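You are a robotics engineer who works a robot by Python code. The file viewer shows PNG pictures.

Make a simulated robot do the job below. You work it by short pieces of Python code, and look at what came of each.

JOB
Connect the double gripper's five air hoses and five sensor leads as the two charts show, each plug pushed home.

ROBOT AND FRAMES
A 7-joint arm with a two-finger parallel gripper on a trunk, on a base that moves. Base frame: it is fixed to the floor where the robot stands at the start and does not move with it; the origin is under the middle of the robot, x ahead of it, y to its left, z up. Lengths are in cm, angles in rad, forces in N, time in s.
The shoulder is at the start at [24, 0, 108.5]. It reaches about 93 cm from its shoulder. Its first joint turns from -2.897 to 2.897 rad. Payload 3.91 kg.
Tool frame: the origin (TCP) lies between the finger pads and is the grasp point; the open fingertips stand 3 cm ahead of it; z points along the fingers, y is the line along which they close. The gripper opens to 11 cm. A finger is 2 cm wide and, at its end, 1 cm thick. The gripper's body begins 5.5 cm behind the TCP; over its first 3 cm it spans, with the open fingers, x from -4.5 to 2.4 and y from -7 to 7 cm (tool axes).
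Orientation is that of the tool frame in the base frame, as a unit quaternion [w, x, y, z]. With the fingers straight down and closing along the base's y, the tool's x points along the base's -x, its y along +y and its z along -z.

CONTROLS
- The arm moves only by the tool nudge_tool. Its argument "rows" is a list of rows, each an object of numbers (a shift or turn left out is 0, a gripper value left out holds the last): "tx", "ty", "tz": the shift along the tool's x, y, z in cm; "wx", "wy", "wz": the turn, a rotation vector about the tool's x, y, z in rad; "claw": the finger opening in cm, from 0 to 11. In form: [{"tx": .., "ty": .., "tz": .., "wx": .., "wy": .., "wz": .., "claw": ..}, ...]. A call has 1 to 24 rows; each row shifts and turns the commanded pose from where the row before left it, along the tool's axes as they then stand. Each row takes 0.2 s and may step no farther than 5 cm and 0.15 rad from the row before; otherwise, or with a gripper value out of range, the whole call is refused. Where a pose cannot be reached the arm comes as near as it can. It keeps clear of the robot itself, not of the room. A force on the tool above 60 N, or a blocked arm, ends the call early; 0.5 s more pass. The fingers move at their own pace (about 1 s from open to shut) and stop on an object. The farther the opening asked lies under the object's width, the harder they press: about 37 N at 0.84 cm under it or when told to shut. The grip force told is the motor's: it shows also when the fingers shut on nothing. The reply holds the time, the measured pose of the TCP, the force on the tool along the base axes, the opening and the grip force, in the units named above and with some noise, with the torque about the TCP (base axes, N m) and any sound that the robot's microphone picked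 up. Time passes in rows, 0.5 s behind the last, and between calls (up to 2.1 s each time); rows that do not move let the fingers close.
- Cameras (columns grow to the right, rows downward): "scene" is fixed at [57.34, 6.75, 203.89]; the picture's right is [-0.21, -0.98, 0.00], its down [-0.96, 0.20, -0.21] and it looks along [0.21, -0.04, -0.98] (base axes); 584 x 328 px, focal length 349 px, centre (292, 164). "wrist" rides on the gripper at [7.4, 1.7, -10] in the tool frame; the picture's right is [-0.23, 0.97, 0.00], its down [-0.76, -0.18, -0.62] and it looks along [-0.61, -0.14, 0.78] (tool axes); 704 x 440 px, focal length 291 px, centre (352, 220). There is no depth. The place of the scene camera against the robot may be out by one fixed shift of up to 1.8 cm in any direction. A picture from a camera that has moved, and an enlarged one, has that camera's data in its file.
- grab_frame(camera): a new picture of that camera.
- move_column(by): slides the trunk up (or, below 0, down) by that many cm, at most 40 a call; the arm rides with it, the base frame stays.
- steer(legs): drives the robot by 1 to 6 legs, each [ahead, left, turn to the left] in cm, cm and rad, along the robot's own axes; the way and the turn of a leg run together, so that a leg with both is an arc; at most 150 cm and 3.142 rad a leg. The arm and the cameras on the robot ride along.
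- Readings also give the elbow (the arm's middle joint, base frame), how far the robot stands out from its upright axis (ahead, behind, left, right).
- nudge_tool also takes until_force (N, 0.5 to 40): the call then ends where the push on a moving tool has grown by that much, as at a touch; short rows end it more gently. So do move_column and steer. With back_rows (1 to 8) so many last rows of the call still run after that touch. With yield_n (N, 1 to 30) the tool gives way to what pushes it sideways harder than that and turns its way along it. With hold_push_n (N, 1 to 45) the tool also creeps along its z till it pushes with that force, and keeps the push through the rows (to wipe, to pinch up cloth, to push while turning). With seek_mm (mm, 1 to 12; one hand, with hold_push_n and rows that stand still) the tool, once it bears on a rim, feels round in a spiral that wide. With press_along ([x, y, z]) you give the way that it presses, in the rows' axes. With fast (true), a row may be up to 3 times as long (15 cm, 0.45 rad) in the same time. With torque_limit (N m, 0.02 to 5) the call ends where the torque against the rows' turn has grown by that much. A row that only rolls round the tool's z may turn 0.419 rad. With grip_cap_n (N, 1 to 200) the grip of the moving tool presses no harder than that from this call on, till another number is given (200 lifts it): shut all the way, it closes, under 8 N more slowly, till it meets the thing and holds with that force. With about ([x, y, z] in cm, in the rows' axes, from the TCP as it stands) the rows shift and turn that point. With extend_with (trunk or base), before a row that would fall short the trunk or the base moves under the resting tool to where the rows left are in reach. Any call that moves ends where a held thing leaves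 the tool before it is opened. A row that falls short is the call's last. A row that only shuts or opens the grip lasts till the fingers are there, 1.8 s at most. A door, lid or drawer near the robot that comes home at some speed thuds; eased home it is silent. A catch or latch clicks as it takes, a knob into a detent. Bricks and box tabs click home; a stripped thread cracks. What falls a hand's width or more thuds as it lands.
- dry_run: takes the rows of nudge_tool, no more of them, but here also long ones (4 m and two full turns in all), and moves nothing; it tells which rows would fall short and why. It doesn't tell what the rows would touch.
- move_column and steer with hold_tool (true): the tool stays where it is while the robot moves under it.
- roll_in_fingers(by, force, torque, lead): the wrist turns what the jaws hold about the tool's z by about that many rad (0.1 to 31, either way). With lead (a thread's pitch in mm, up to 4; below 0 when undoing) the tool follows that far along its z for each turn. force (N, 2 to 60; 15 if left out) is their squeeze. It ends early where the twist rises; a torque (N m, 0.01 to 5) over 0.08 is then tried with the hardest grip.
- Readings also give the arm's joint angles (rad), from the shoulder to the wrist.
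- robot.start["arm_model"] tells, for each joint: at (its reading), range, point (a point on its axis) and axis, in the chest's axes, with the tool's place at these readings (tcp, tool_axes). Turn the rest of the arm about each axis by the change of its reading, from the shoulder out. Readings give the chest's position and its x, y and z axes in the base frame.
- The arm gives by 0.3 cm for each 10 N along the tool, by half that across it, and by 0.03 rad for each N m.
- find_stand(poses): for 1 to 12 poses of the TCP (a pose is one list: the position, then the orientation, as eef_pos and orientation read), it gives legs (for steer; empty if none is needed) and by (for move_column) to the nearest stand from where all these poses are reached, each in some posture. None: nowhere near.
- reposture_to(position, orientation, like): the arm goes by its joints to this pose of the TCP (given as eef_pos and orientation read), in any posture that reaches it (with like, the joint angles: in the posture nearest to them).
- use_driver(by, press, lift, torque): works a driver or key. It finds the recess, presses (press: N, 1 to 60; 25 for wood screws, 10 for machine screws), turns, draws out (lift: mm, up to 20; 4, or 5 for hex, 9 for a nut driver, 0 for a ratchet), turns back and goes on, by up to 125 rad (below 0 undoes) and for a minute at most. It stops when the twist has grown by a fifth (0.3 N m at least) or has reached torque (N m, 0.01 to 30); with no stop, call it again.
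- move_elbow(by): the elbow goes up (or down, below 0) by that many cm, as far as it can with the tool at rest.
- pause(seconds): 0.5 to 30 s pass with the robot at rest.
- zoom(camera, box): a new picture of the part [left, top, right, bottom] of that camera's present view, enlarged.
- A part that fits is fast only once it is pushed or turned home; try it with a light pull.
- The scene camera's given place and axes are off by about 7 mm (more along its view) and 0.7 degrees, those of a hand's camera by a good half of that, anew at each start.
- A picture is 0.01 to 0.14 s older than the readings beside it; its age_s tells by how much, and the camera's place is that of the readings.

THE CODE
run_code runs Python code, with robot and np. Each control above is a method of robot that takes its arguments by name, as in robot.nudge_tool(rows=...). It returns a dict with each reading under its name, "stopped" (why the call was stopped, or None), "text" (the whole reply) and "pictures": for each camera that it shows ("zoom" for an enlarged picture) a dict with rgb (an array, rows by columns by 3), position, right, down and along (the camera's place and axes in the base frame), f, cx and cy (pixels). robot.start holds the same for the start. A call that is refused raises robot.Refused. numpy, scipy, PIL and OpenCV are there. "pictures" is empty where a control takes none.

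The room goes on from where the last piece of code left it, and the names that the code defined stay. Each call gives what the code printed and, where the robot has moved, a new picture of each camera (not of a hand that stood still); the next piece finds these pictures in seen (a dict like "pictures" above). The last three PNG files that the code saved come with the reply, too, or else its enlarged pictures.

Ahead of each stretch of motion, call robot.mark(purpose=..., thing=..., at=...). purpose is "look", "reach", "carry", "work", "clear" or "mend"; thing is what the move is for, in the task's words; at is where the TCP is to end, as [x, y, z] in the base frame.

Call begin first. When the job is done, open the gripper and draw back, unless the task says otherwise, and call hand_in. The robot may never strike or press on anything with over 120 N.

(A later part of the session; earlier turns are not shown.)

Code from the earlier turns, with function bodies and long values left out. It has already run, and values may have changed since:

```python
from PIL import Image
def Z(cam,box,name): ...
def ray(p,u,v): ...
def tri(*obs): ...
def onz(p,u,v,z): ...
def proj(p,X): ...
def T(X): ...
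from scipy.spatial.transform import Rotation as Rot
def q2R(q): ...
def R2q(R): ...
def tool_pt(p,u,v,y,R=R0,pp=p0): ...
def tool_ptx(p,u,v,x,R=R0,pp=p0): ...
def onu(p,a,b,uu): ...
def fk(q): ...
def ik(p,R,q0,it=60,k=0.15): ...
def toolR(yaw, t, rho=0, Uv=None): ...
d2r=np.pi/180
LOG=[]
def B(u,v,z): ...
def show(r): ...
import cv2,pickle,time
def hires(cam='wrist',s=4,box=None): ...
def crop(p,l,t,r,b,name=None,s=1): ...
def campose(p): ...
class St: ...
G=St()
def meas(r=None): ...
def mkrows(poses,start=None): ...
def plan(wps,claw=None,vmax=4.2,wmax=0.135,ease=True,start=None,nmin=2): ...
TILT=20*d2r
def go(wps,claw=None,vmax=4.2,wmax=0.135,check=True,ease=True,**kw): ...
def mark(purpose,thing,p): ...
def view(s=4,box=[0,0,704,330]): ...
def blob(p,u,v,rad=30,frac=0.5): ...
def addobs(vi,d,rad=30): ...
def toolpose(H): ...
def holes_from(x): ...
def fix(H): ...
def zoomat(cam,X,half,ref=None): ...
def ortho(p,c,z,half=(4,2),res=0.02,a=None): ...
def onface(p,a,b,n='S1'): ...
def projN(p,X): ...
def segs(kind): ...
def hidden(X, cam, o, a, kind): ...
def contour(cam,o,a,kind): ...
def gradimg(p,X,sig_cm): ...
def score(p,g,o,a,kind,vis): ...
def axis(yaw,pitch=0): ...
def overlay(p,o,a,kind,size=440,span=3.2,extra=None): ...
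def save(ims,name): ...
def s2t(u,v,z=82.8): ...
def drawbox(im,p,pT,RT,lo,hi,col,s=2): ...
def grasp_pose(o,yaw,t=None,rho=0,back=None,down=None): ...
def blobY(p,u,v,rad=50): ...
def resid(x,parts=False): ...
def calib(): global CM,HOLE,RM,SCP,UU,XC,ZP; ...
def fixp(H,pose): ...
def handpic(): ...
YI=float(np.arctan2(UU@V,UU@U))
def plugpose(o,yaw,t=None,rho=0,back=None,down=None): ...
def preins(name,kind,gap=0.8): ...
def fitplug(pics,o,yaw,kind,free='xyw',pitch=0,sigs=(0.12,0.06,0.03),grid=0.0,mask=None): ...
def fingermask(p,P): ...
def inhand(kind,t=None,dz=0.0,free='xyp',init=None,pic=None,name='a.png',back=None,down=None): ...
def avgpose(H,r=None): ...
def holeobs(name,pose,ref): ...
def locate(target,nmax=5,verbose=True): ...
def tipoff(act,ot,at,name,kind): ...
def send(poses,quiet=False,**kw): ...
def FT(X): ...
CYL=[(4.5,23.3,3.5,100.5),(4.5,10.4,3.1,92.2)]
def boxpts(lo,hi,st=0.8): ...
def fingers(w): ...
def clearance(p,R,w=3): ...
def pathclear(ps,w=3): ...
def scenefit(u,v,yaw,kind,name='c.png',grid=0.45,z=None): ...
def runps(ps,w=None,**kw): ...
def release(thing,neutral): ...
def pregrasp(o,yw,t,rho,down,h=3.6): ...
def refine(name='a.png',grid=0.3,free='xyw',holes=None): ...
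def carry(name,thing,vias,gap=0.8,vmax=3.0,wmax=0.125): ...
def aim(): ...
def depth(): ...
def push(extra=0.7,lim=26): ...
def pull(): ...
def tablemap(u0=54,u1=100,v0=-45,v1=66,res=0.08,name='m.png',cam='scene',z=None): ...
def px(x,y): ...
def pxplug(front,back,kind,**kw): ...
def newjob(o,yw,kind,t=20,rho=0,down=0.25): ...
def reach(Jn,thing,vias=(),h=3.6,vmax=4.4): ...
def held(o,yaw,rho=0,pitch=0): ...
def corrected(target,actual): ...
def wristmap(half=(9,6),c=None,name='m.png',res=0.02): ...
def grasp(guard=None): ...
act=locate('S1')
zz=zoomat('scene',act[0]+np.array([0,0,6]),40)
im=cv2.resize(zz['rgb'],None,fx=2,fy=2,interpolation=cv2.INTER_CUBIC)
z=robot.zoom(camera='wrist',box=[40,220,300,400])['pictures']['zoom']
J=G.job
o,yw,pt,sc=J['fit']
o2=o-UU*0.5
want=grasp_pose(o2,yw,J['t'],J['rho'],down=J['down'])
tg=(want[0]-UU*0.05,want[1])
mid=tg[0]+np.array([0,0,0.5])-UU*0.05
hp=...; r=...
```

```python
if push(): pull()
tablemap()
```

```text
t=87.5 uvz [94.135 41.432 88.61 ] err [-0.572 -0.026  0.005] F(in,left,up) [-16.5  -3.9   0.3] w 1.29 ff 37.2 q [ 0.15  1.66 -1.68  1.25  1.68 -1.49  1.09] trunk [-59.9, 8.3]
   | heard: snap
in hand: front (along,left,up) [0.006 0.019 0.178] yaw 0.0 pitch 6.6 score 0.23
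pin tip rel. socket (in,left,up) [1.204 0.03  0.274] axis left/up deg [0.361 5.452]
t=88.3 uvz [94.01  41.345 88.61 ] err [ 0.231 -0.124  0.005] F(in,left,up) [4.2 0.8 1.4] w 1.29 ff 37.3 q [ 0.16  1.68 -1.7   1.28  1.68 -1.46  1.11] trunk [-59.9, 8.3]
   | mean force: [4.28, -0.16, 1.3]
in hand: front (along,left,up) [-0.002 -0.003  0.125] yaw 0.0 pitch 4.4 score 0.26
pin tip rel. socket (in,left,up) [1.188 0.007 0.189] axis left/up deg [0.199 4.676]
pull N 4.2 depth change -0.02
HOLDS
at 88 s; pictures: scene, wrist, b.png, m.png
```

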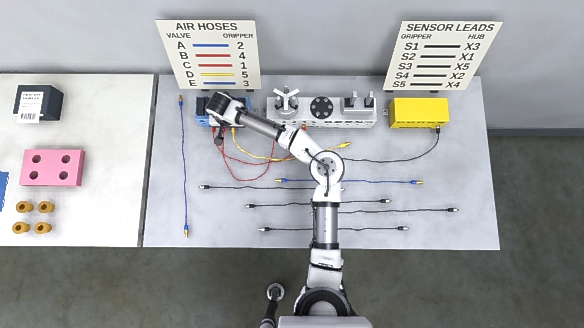

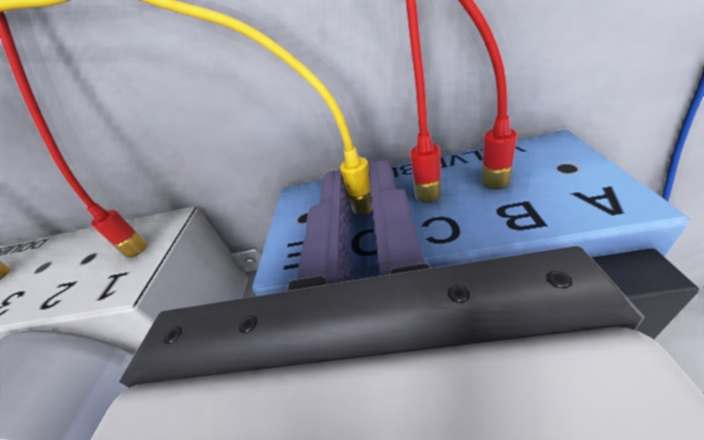

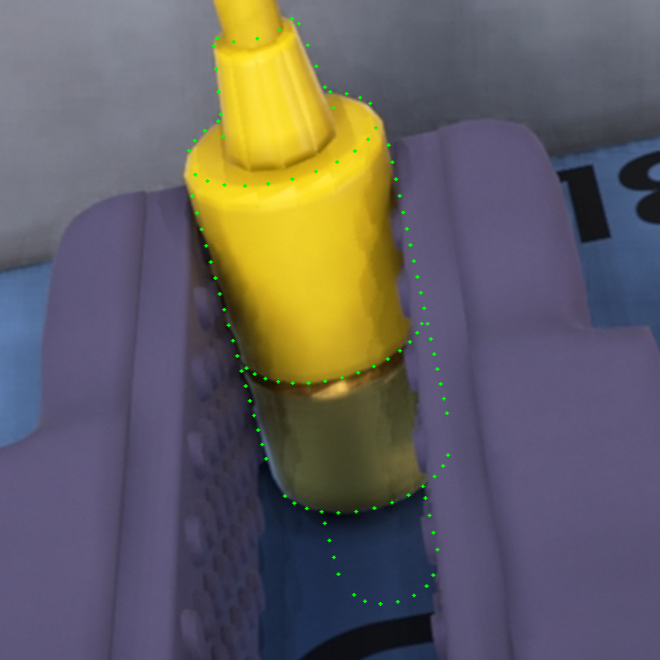

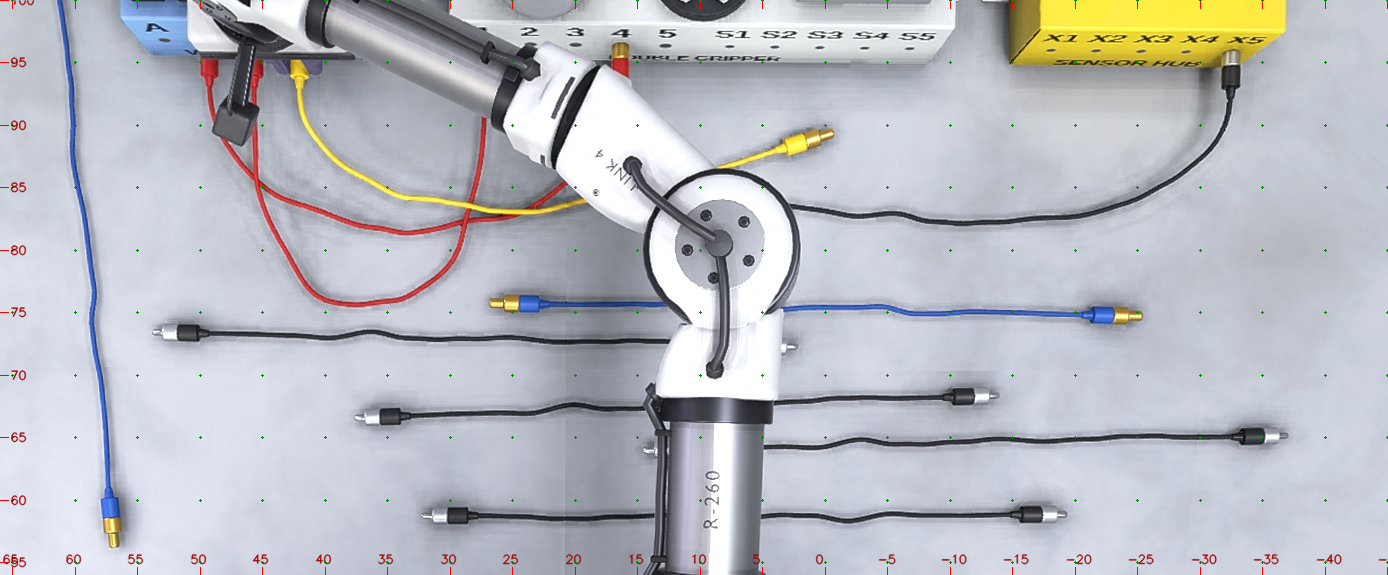

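```python
_fit0=fitplug
def inhand(kind,t=None,dz=0.0,free='xyp',init=None,pic=None,name='a.png',back=None,down=None):
    t=TILT if t is None else t;pic=pic or handpic()
    pose=grasp_pose(np.zeros(3),0,t,0,back,down);P=fixp(pic,pose)
    o0,y0,p0_=(np.array([0,0,dz]),0,0) if init is None else init
    o0=np.array([o0[0],o0[1],dz])
    oa,_,_,sa=fitplug([P],o0,0,kind,'xy',pitch=0,sigs=(0.06,0.03,0.015),mask=fingermask)
    o,yw,pt,sc=fitplug([P],oa,0,kind,'xyp',pitch=0,sigs=(0.04,0.015),mask=fingermask)
    note=''
    if sc-sa<0.003*(pt/d2r)**2 and abs(pt)<5*d2r or sc<sa: note='(free pitch %.1f gains %.3f)'%(pt/d2r,sc-sa);o,pt,sc=oa,0.0,sa
    print('in hand',T(o),'pitch %.1f score %.2f'%(pt/d2r,sc),note)
    im=overlay(P,o,axis(0,pt),kind,560,2.6)
    if name: Image.fromarray(im).save(name)
    G.ih=(o,0,pt);G.ihim=im
    return pose[1].T@(o-pose[0]),pose[1].T@axis(0,pt)
depth()
OPEN=2.3
o,yw=pxplug((820,137),(786,147),'h',grid=0.6)
reach(newjob(o,yw,'h'),'yellow hose, right plug',[(87.5,27,93.5,-35)])
o,yw,sc=refine()
```

```text
in hand [-0.01   0.009  0.018] pitch 0.0 score 0.21 (free pitch 4.3 gains 0.046)
pin tip rel. socket (in,left,up) [ 1.184  0.019 -0.009] axis left/up deg [0.199 0.314]
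scene fit [89.019  0.53  82.544] -73.0 0.54
clearance at grasp [1.72 4.   0.11]
t=89.8 uvz [93.614 41.526 91.76 ] err [ 0.006  0.056 -0.043] F(in,left,up) [-0.2  0.4  0.4] w 2.28 ff 0.0 q [ 0.17  1.71 -1.66  1.3   1.7  -1.51  1.12] trunk [-59.9, 8.3]
rows 12 clearance body/fingers/table [3.92 1.49 3.49]
t=92.6 uvz [87.956  4.096 88.39 ] err [ 0.02   0.02  -0.106] F(in,left,up) [0.1 0.1 0.5] w 2.28 ff 0.1 q [ 0.96  1.81 -1.77  1.88  1.45 -1.51  2.18] trunk [-59.9, 8.3]
wrist fit [89.001  0.351 82.544] yaw -72.9 pitch 0.0 score 0.63 moved [-0.018 -0.179  0.   ] actual-cmd [ 0.048  0.016 -0.084]
at 93 s; pictures: scene, wrist, b.png, c.png, a.png
```

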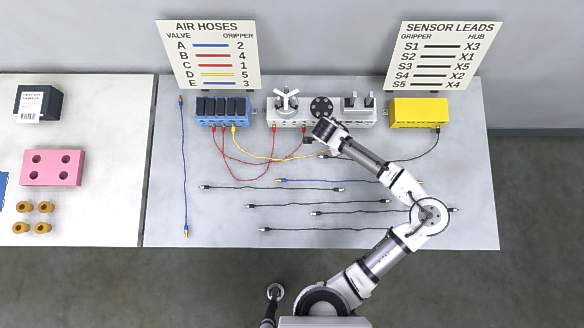

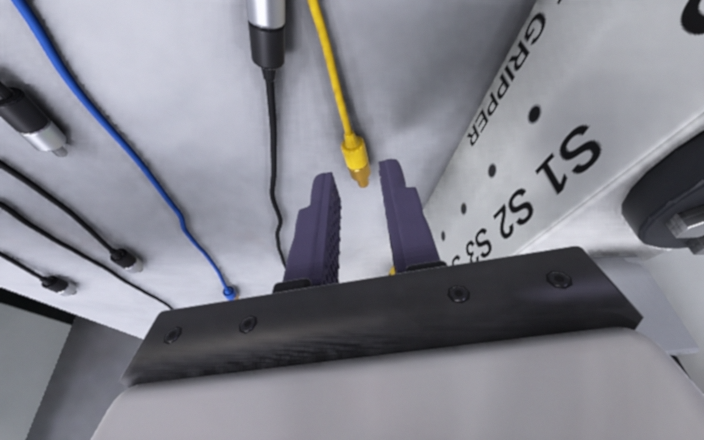

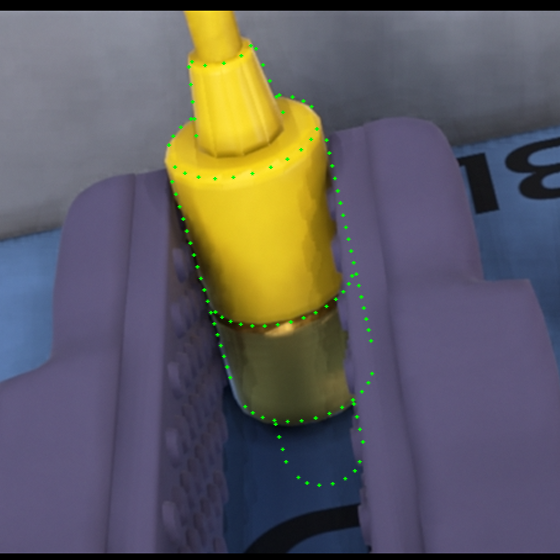

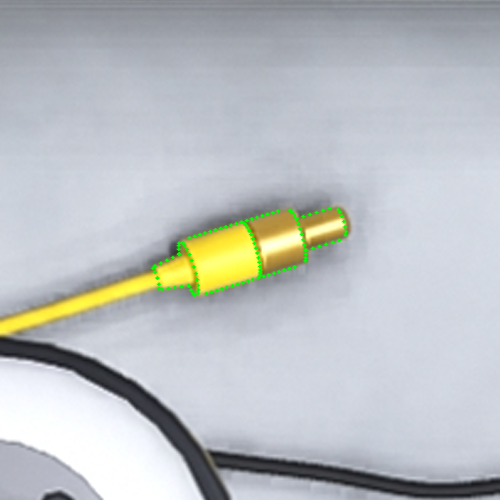

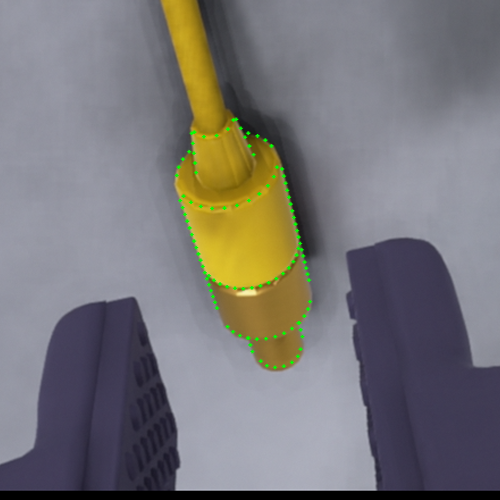

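```python
r=grasp()
if 1.15<r['gripper_width']<1.45:
    d=carry('5','yellow hose, plug',[(89.4,1.3,85.8,-70),(90.3,9,87.6,-35),(92,12.6,86.4,-6)])
zz=zoomat('scene',HOLE['C'],30);Image.fromarray(cv2.resize(zz['rgb'],None,fx=2,fy=2,interpolation=cv2.INTER_CUBIC)).save('a.png')
for n in 'BCD':
    o_,y_,_,sc=fitplug([zz],HOLE[n],YI,'h','xyw',sigs=(0.06,0.03));print(n,'collar front before face %.2f'%((HOLE[n]-o_)@UU),round(y_/d2r,1),round(sc,2))
```

```text
t=94.4 uvz [88.373  2.845 85.2  ] err [0.128 0.138 0.074] F(in,left,up) [-0.8 -0.1  3.1] w 1.28 ff 37.3 q [ 0.97  1.77 -1.83  1.86  1.4  -1.46  2.17] trunk [-59.9, 8.3]
tool minus wanted [0.099 0.037 0.043]
in hand [-0.052 -0.028  0.006] pitch 1.3 score 0.29 
rows 13 clearance body/fingers/table [2.51 2.46 1.48]
t=97.4 uvz [90.856 13.05  88.4  ] err [ 0.064  0.023 -0.015] F(in,left,up) [ 0.  -0.6  0.4] w 1.28 ff 36.9 q [ 0.96  1.75 -1.72  1.96  1.37 -1.18  1.07] trunk [-59.9, 8.3]
sockets seen ['5', 'S1', '3', 'S2', '2']
in hand [ 0.031 -0.027 -0.009] pitch 0.7 score 0.31 
pin tip rel. socket (in,left,up) [-0.773  0.127 -0.111] axis left/up deg [0.11  0.628]
B collar front before face -0.03 -0.2 0.58
C collar front before face -0.03 0.1 0.59
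D collar front before face 0.02 0.6 0.57
at 97 s; pictures: scene, wrist, b.png, a.png
```

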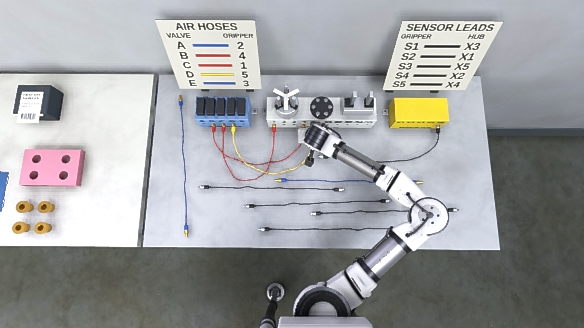

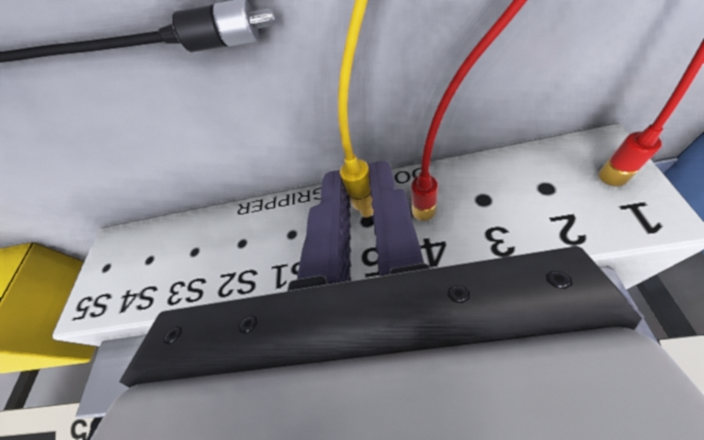

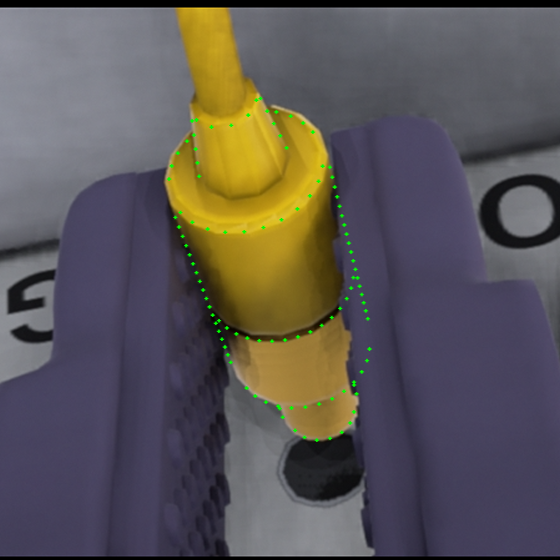

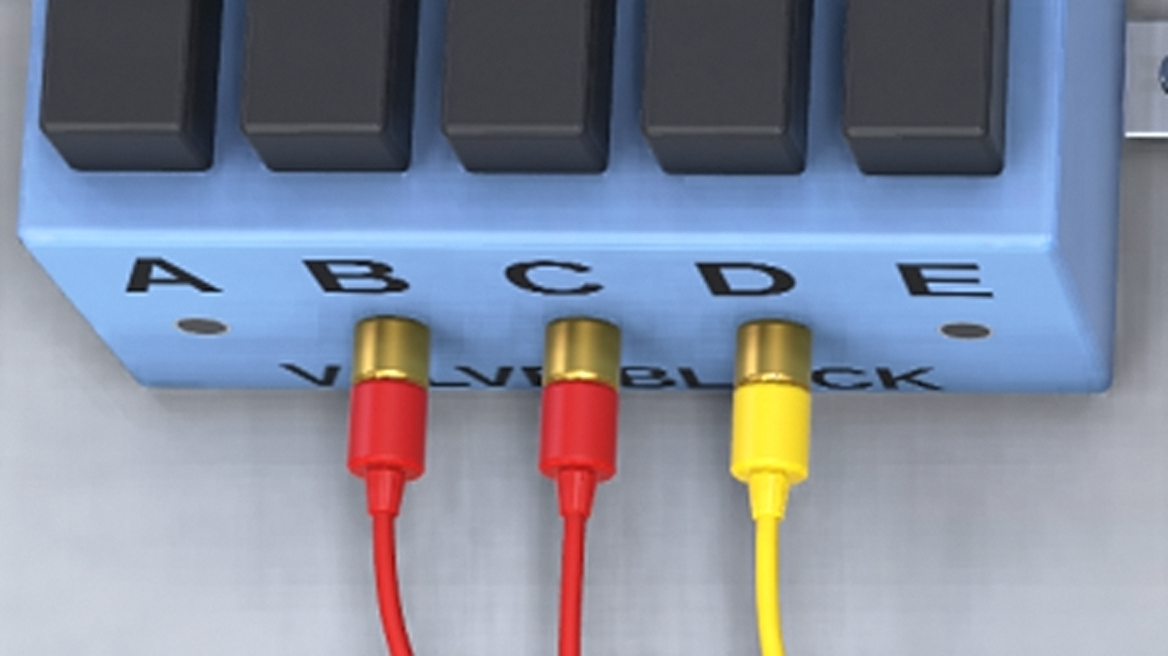

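```python
if push(): pull()
tablemap()
```

```text
t=99.3 uvz [92.915 12.882 88.48 ] err [-0.548  0.013 -0.047] F(in,left,up) [-14.4   0.4   0.1] w 1.28 ff 37.5 q [ 0.92  1.75 -1.72  1.87  1.42 -1.19  1.  ] trunk [-59.9, 8.3]
   | heard: snap
in hand [ 0.025 -0.026 -0.025] pitch 0.0 score 0.28 
pin tip rel. socket (in,left,up) [ 1.353 -0.017 -0.071] axis left/up deg [ 0.096 -0.939]
t=100.1 uvz [92.876 12.874 88.43 ] err [ 0.26  -0.005 -0.097] F(in,left,up) [ 5.   2.5 -1.9] w 1.28 ff 37.2 q [ 0.93  1.75 -1.72  1.89  1.4  -1.18  1.02] trunk [-59.9, 8.3]
   | mean force: [5.62, 1.06, -2.55]
in hand [ 0.025 -0.026 -0.025] pitch 0.0 score 0.28 
pin tip rel. socket (in,left,up) [ 1.351 -0.021 -0.056] axis left/up deg [0.199 0.044]
pull N 5.3 depth change -0.00
HOLDS
at 100 s; pictures: scene, wrist, b.png, m.png
```

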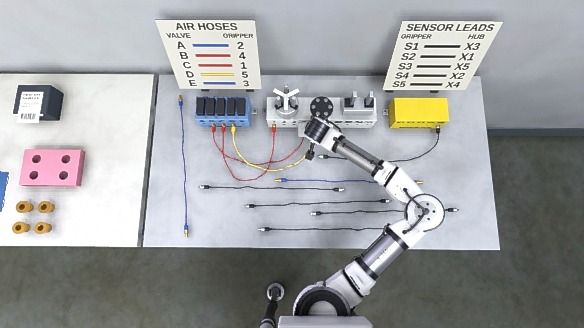

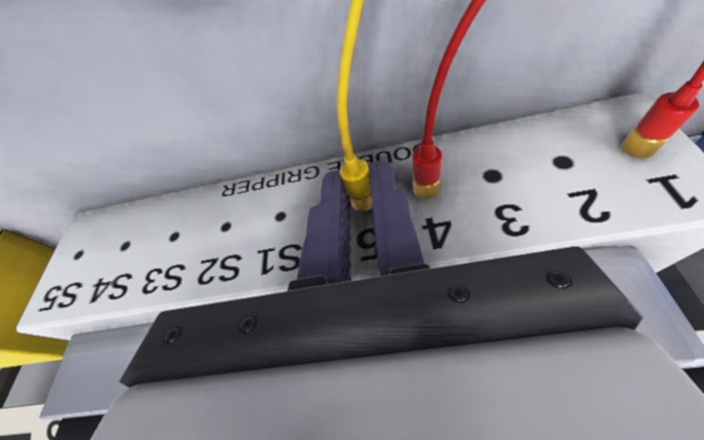

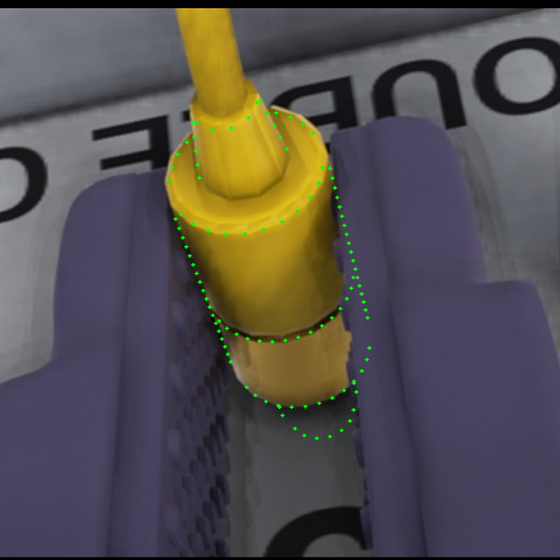

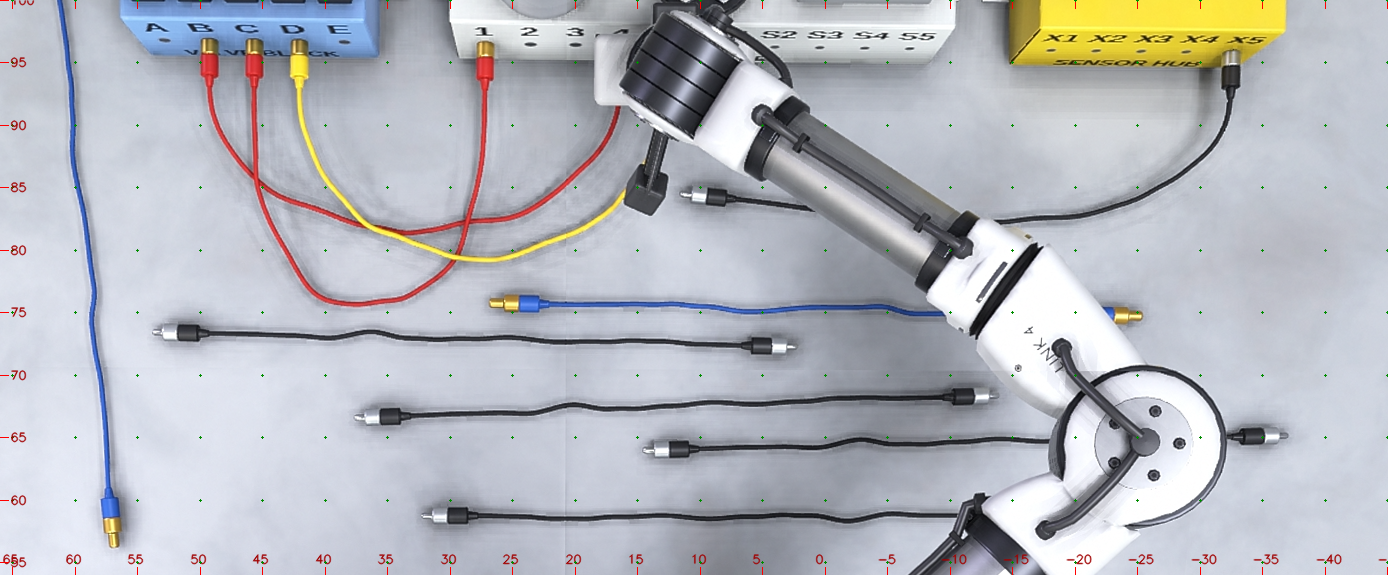

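```python
def grasp(guard=None):
    J=G.job;o,yw,pt,sc=J['fit']
    want=grasp_pose(o,yw,J['t'],J['rho'],down=J['down']);tg=corrected(want,J['act'])
    ps=plan([tg],claw=None,vmax=1.6)
    if guard:
        r=send(ps,until_force=guard)
        if r['stopped'] and np.linalg.norm(meas()[0]-tg[0])>0.3: print('stopped early');return r
        r=send([(G.cmd[0],G.cmd[1],0.0)])
    else: r=send(ps+[(tg[0],tg[1],0.0)])
    J['o']=o;J['yw']=yw
    hp=handpic();p,R=avgpose(hp)
    J['dz']=float(np.clip(0.6*(want[0]-p)[2],-0.2,0.2))+0.035;print('tool minus wanted',T(p-want[0]))
    J['ot'],J['at']=inhand(J['kind'],J['t'],dz=J['dz'],down=J['down'],pic=hp,name='b.png');J['ih']=G.ih
    return r
def pick_and_carry(sock,thing,vias,grid=0.3,**kw):
    o,yw,sc=refine(grid=grid)
    if sc<0.42 or np.linalg.norm(o-G.job['o'])>grid+0.3: print('LOOK FIRST');return
    r=grasp()
    if not 1.15<r['gripper_width']<1.45: print('GRIP?');return
    return carry(sock,thing,vias,**kw)
o,yw=pxplug((691,195),(726,198),'k')
reach(newjob(o,yw,'k'),'first sensor lead, left plug',[(86.5,8.5,91.5,45)])
d=pick_and_carry('S3','first sensor lead, plug',[(85,9.8,85.3,78),(89.5,4,86.5,35),(92,1.3,86,6)])
```

```text
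scene fit [84.485 10.685 82.544] 82.9 0.61
clearance at grasp [5.63 8.24 0.11]
t=101.7 uvz [91.441 12.846 91.34 ] err [-0.021 -0.045 -0.194] F(in,left,up) [ 0.4 -0.3  0.1] w 2.26 ff 0.1 q [ 0.97  1.79 -1.67  1.94  1.44 -1.21  1.02] trunk [-59.9, 8.3]
rows 12 clearance body/fingers/table [6.41 2.15 3.49]
t=104.6 uvz [83.988  6.957 88.54 ] err [-0.038 -0.049  0.044] F(in,left,up) [ 0.  -0.1 -0.3] w 2.26 ff 0.0 q [ 1.24  1.58 -1.59  1.91  1.83 -1.31 -0.82] trunk [-59.9, 8.3]
wrist fit [84.436 10.868 82.544] yaw 83.5 pitch 0.0 score 0.50 moved [-0.049  0.183  0.   ] actual-cmd [ 0.017 -0.059 -0.014]
t=106.4 uvz [84.306  8.159 85.14 ] err [ 0.159 -0.285  0.025] F(in,left,up) [ 0.7 -0.3  2.9] w 1.31 ff 37.2 q [ 1.21  1.53 -1.66  1.91  1.76 -1.26 -0.81] trunk [-59.9, 8.3]
tool minus wanted [ 0.081 -0.135  0.02 ]
in hand [-0.021  0.013  0.012] pitch -0.5 score 0.27 
rows 14 clearance body/fingers/table [3.21 2.19 1.46]
t=109.7 uvz [90.958  0.918 88.36 ] err [ 0.034 -0.056 -0.049] F(in,left,up) [-0.8  0.6 -0.7] w 1.3 ff 36.5 q [ 1.2   1.72 -1.7   1.9   1.43 -1.14  0.76] trunk [-59.9, 8.3]
sockets seen ['S3', 'S2', 'S1', 'S5', 'X1']
in hand [-0.032  0.006  0.023] pitch 0.0 score 0.30 (free pitch 0.3 gains -0.000)
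pin tip rel. socket (in,left,up) [-0.863 -0.036 -0.101] axis left/up deg [-0.007  0.008]
at 110 s; pictures: scene, wrist, c.png, a.png, b.png
```

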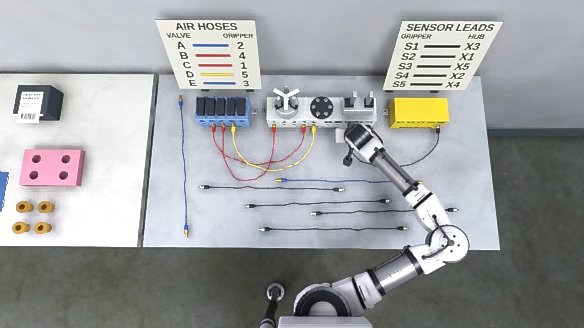

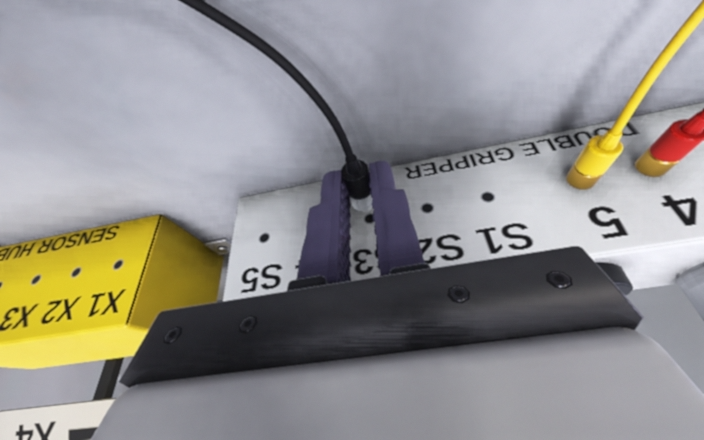

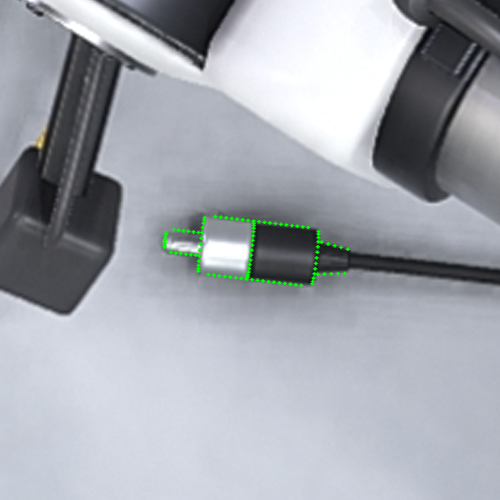

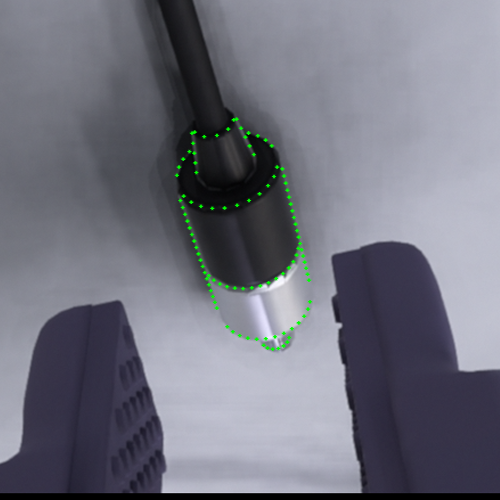

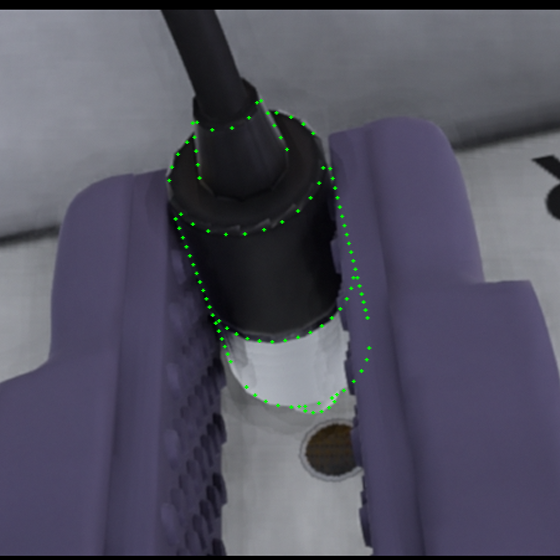

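```python
if push(): pull()
tablemap()
```

```text
t=111.5 uvz [92.776  1.068 88.56 ] err [-0.611  0.085  0.049] F(in,left,up) [-19.8   0.5   1.1] w 1.3 ff 36.7 q [ 1.14  1.71 -1.7   1.82  1.45 -1.16  0.72] trunk [-59.9, 8.3]
   | heard: snap
in hand [-0.03  -0.006  0.023] pitch 0.0 score 0.31 (free pitch 0.1 gains -0.000)
pin tip rel. socket (in,left,up) [0.945 0.014 0.007] axis left/up deg [ 0.138 -0.84 ]
t=112.4 uvz [92.588  0.946 88.47 ] err [ 0.261 -0.049 -0.041] F(in,left,up) [ 7.7 -0.   0.4] w 1.3 ff 36.8 q [ 1.16  1.72 -1.7   1.84  1.43 -1.13  0.74] trunk [-59.9, 8.3]
   | mean force: [7.36, -2.09, -0.68]
in hand [-0.031  0.006  0.023] pitch 0.0 score 0.32 (free pitch -0.0 gains -0.004)
pin tip rel. socket (in,left,up) [0.942 0.026 0.017] axis left/up deg [0.148 0.569]
pull N 7.6 depth change -0.00
HOLDS
at 112 s; pictures: scene, wrist, b.png, m.png
```

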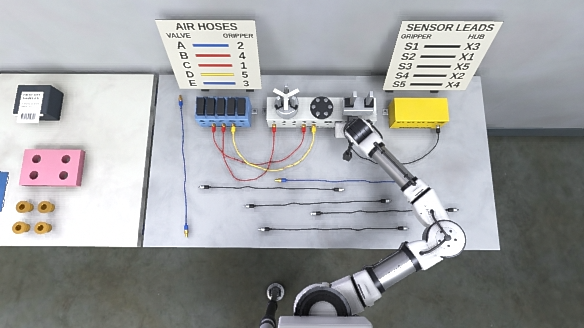

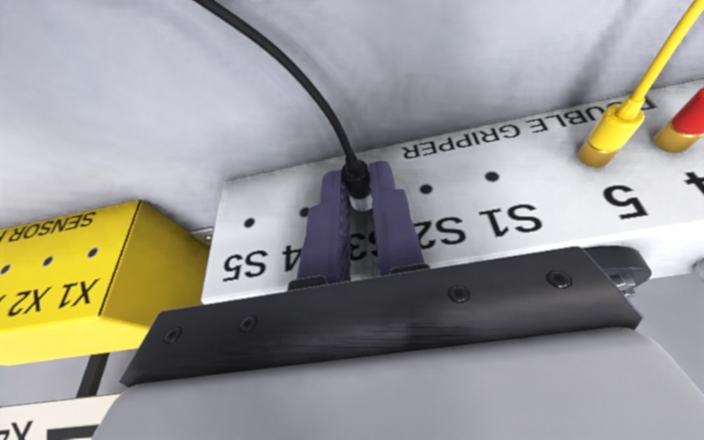

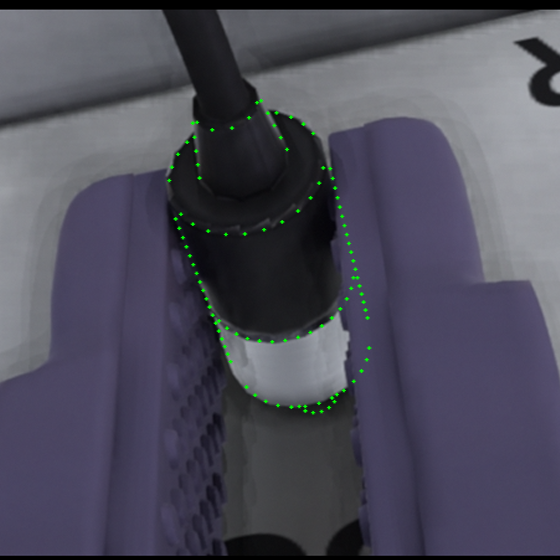

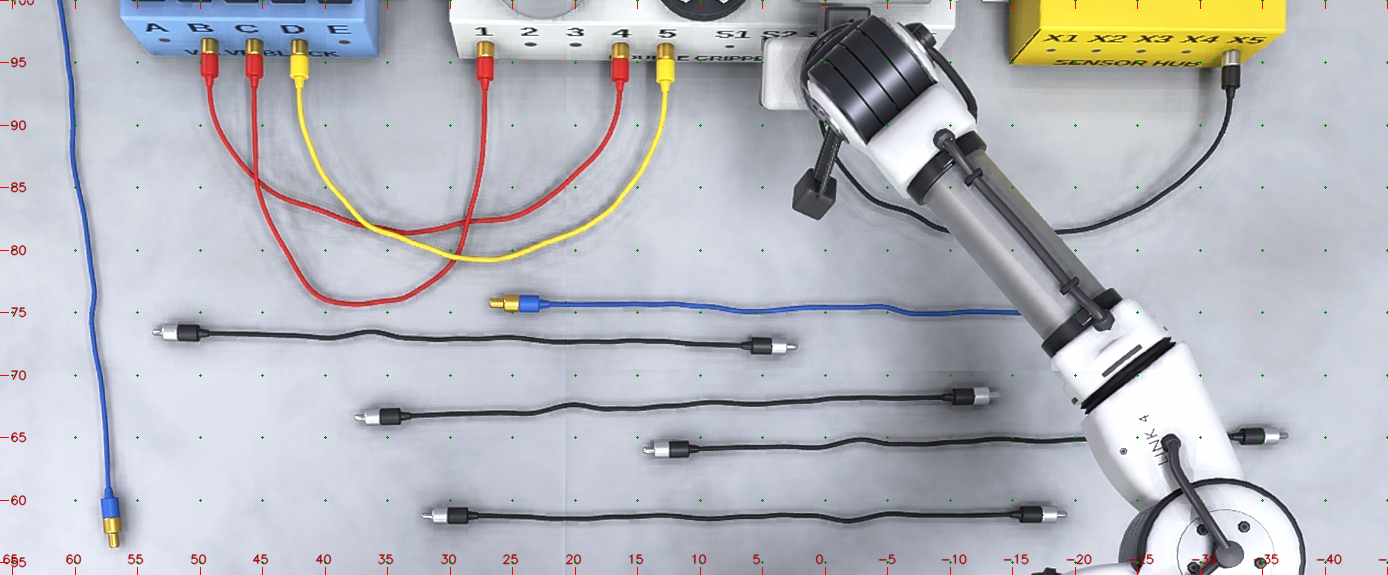

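```python
o,yw=pxplug((504,303),(539,304),'h')
reach(newjob(o,yw,'h'),'first blue hose, left plug',[(83,10,92,45)])
d=pick_and_carry('E','first blue hose, plug',[(76.2,26.2,86,85),(84,35.5,88.6,40),(90.5,37.9,86.8,6)])
```

```text
scene fit [75.738 25.659 82.544] 89.4 0.58
clearance at grasp [9.   9.   0.11]
t=114.6 uvz [91.242  0.927 91.53 ] err [ 0.07  -0.08   0.012] F(in,left,up) [0.2 0.8 0.1] w 2.28 ff 0.0 q [ 1.2   1.77 -1.65  1.89  1.5  -1.17  0.74] trunk [-59.9, 8.3]
rows 13 clearance body/fingers/table [4.89 2.53 3.49]
t=117.7 uvz [75.649 21.691 88.69 ] err [-0.048 -0.261  0.194] F(in,left,up) [ 0.4 -0.2  1. ] w 2.28 ff 0.0 q [ 1.08  1.6  -1.6   2.24  1.72 -1.21 -0.44] trunk [-59.9, 8.3]
wrist fit [75.716 25.724 82.544] yaw 88.9 pitch 0.0 score 0.58 moved [-0.023  0.065  0.   ] actual-cmd [-0.039 -0.203  0.163]
t=119.3 uvz [75.753 23.082 85.2  ] err [ 0.062 -0.288  0.111] F(in,left,up) [-2.1 -1.5  5.9] w 1.28 ff 36.9 q [ 1.03  1.55 -1.7   2.23  1.61 -1.16 -0.39] trunk [-59.9, 8.3]
tool minus wanted [ 0.038 -0.056  0.1  ]
in hand [ 0.02  -0.017  0.016] pitch 1.7 score 0.30 
rows 15 clearance body/fingers/table [3.71 2.53 1.54]
t=122.8 uvz [90.967 37.9   88.41 ] err [-0.037 -0.118  0.002] F(in,left,up) [-0.3 -0.1 -0.3] w 1.27 ff 36.7 q [ 0.36  1.68 -1.7   1.73  1.32 -1.36  1.42] trunk [-60.4, 7.8]
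sockets seen ['A', '2', '3']
in hand [ 0.093 -0.012 -0.025] pitch 0.0 score 0.27 (free pitch 1.9 gains 0.002)
pin tip rel. socket (in,left,up) [-0.819 -0.064 -0.03 ] axis left/up deg [ 0.185 -0.031]
at 123 s; pictures: scene, wrist, c.png, a.png, b.png
```

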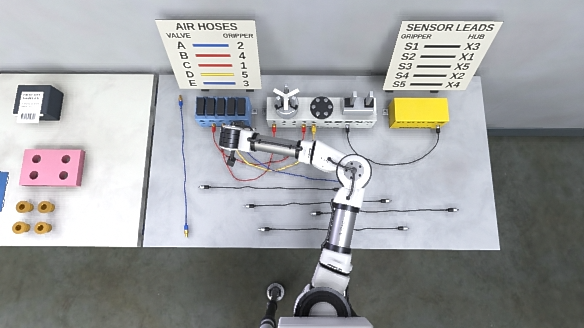

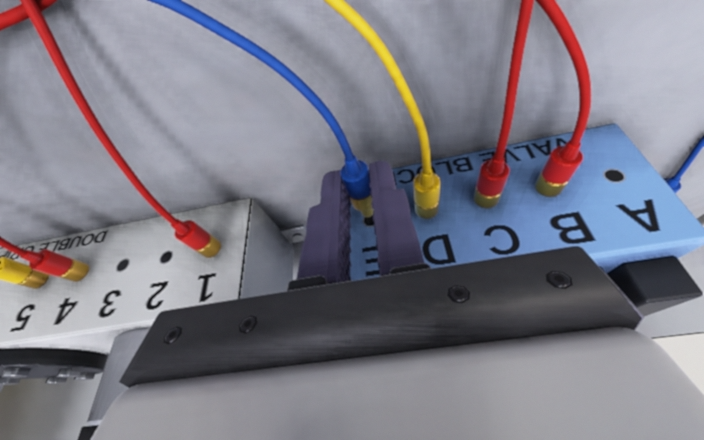

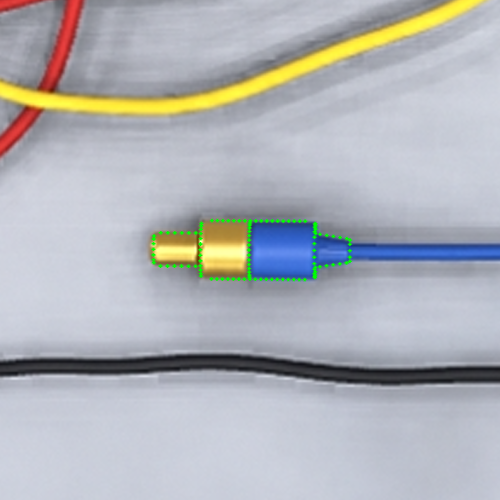

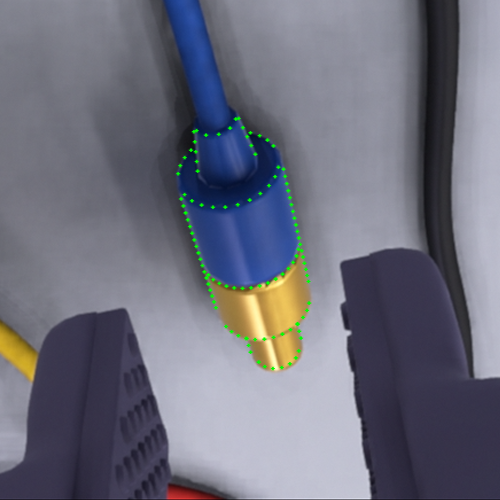

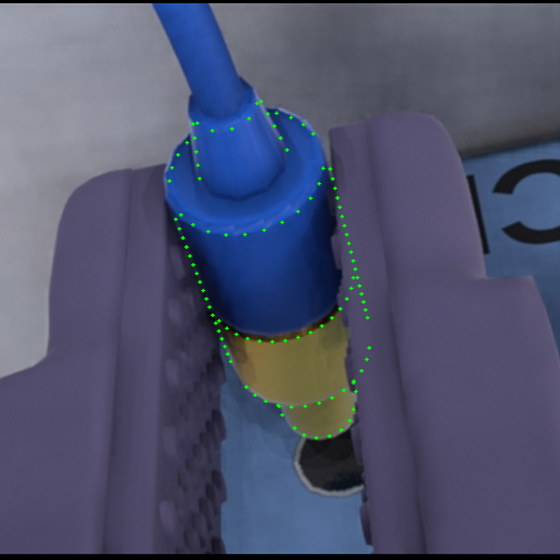

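```python
if push(): pull()
tablemap()
```

```text
t=124.7 uvz [93.207 37.894 88.53 ] err [-0.517 -0.158  0.091] F(in,left,up) [-15.8  -6.    1.7] w 1.27 ff 36.9 q [ 0.33  1.69 -1.71  1.63  1.35 -1.35  1.35] trunk [-60.4, 7.8]
   | heard: snap
in hand [ 0.025 -0.019 -0.025] pitch 0.0 score 0.22 (free pitch 1.9 gains 0.007)
pin tip rel. socket (in,left,up) [ 1.287 -0.022 -0.059] axis left/up deg [ 0.013 -0.723]
t=125.6 uvz [93.074 37.845 88.44 ] err [ 0.252 -0.216  0.001] F(in,left,up) [ 6.9 -2.1  2. ] w 1.27 ff 37.3 q [ 0.34  1.69 -1.71  1.66  1.32 -1.35  1.37] trunk [-60.4, 7.8]
   | mean force: [5.66, -2.71, 0.93]
in hand [ 0.011 -0.025  0.026] pitch 2.1 score 0.25 
pin tip rel. socket (in,left,up) [ 1.27  -0.017  0.046] axis left/up deg [0.024 2.461]
pull N 6.1 depth change -0.02
HOLDS
at 126 s; pictures: scene, wrist, b.png, m.png
```

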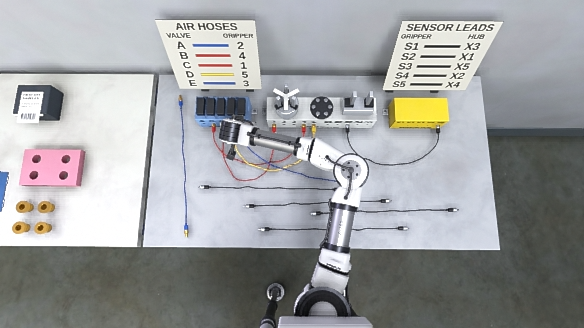

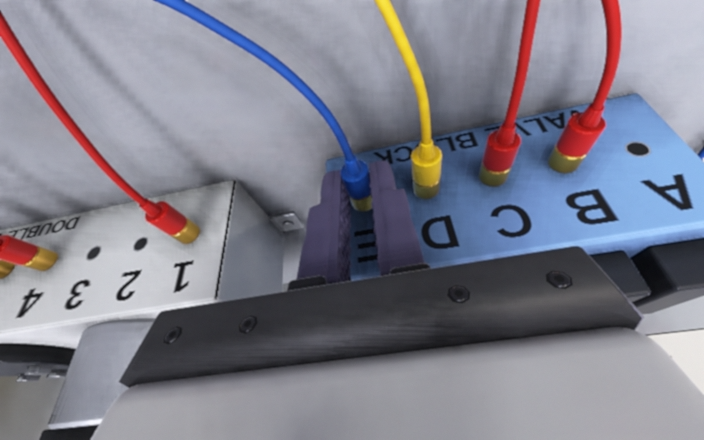

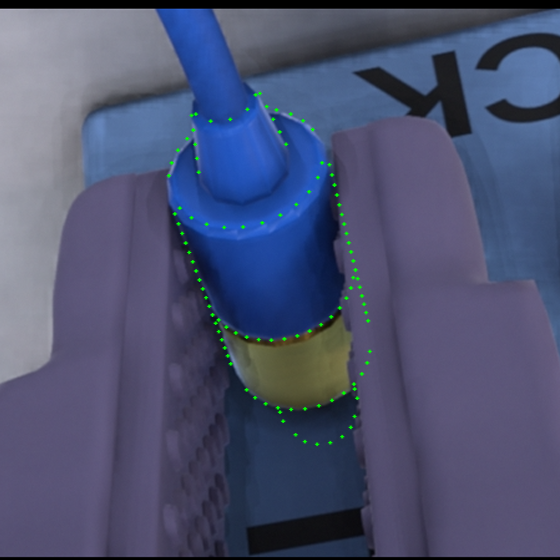

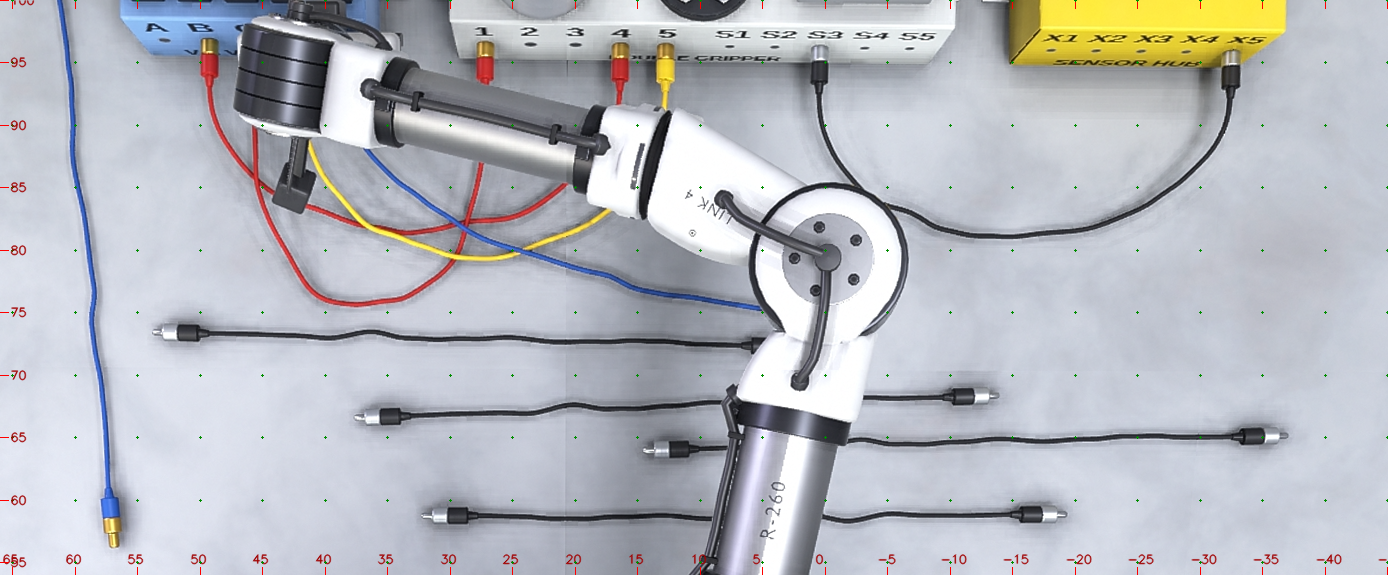

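```python
reach(newjob(B(74.5,-2.1,ZP),-96*d2r,'h'),'first blue hose, right plug',[(83,21,92.5,-42)],h=5)
o,yw,sc=refine(grid=0.9)
```

```text
clearance at grasp [9.   9.   0.11]
t=127.5 uvz [91.85  38.026 91.35 ] err [ 0.182 -0.049 -0.096] F(in,left,up) [ 0.2 -0.2 -1. ] w 2.26 ff 0.0 q [ 0.35  1.72 -1.67  1.69  1.37 -1.39  1.38] trunk [-60.4, 7.8]
rows 14 clearance body/fingers/table [6.21 2.59 4.81]
t=130.8 uvz [74.911  1.787 89.93 ] err [-0.027 -0.276  0.118] F(in,left,up) [ 0.9  0.  -0.6] w 2.26 ff 0.0 q [ 1.22  1.8  -1.67  2.23  1.53 -1.66  2.66] trunk [-60.4, 7.8]
wrist fit [74.431 -1.943 82.544] yaw -96.2 pitch 0.0 score 0.60 moved [-0.069  0.157  0.   ] actual-cmd [-0.026 -0.254  0.116]
at 131 s; pictures: scene, wrist, a.png
```

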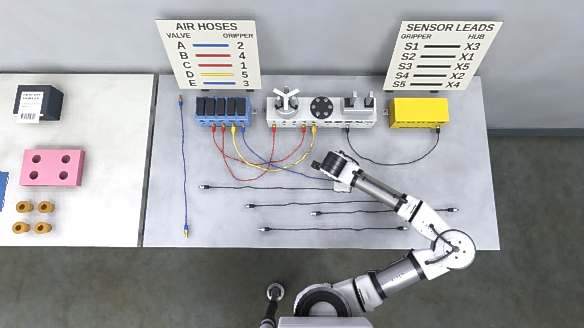

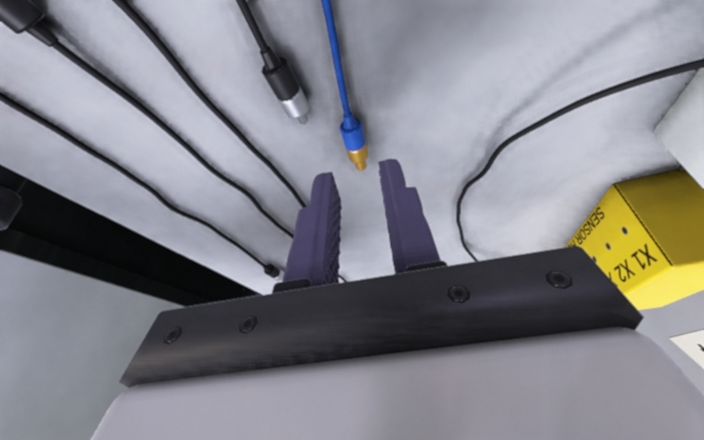

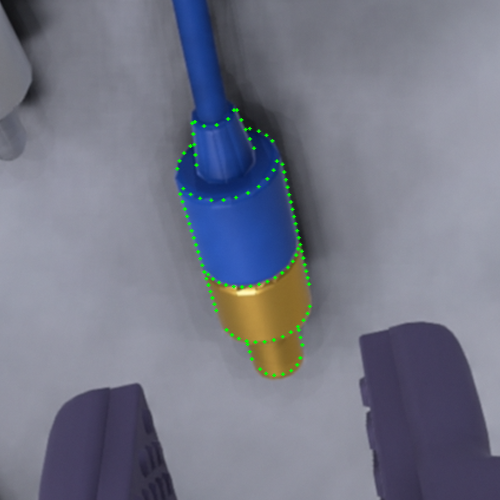

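```python
r=grasp()
if 1.15<r['gripper_width']<1.45:
    d=carry('3','first blue hose, plug',[(75.8,-0.5,86.5,-88),(85,9,89.2,-52),(90.5,18.2,88.4,-14),(92.5,19.95,86.6,-2)])
```

```text
t=132.8 uvz [74.719  0.52  85.21 ] err [ 0.004 -0.15   0.114] F(in,left,up) [-1.3  0.   3.1] w 1.28 ff 36.9 q [ 1.23  1.73 -1.78  2.22  1.41 -1.61  2.66] trunk [-60.4, 7.8]
tool minus wanted [0.048 0.018 0.058]
in hand [-0.106 -0.019  0.009] pitch 0.3 score 0.26 
rows 16 clearance body/fingers/table [3.   2.4  1.46]
t=136.4 uvz [91.092 19.958 88.41 ] err [ 0.167 -0.059 -0.003] F(in,left,up) [ 0.2  0.7 -0.9] w 1.28 ff 37.0 q [ 0.81  1.69 -1.7   1.94  1.31 -1.27  1.19] trunk [-60.4, 7.8]
sockets seen ['3', '2', 'S1', 'S2']
in hand [-0.028 -0.006  0.007] pitch 0.3 score 0.30 
pin tip rel. socket (in,left,up) [-0.67   0.045 -0.231] axis left/up deg [-0.03  0.24]
at 136 s; pictures: scene, wrist, b.png
```

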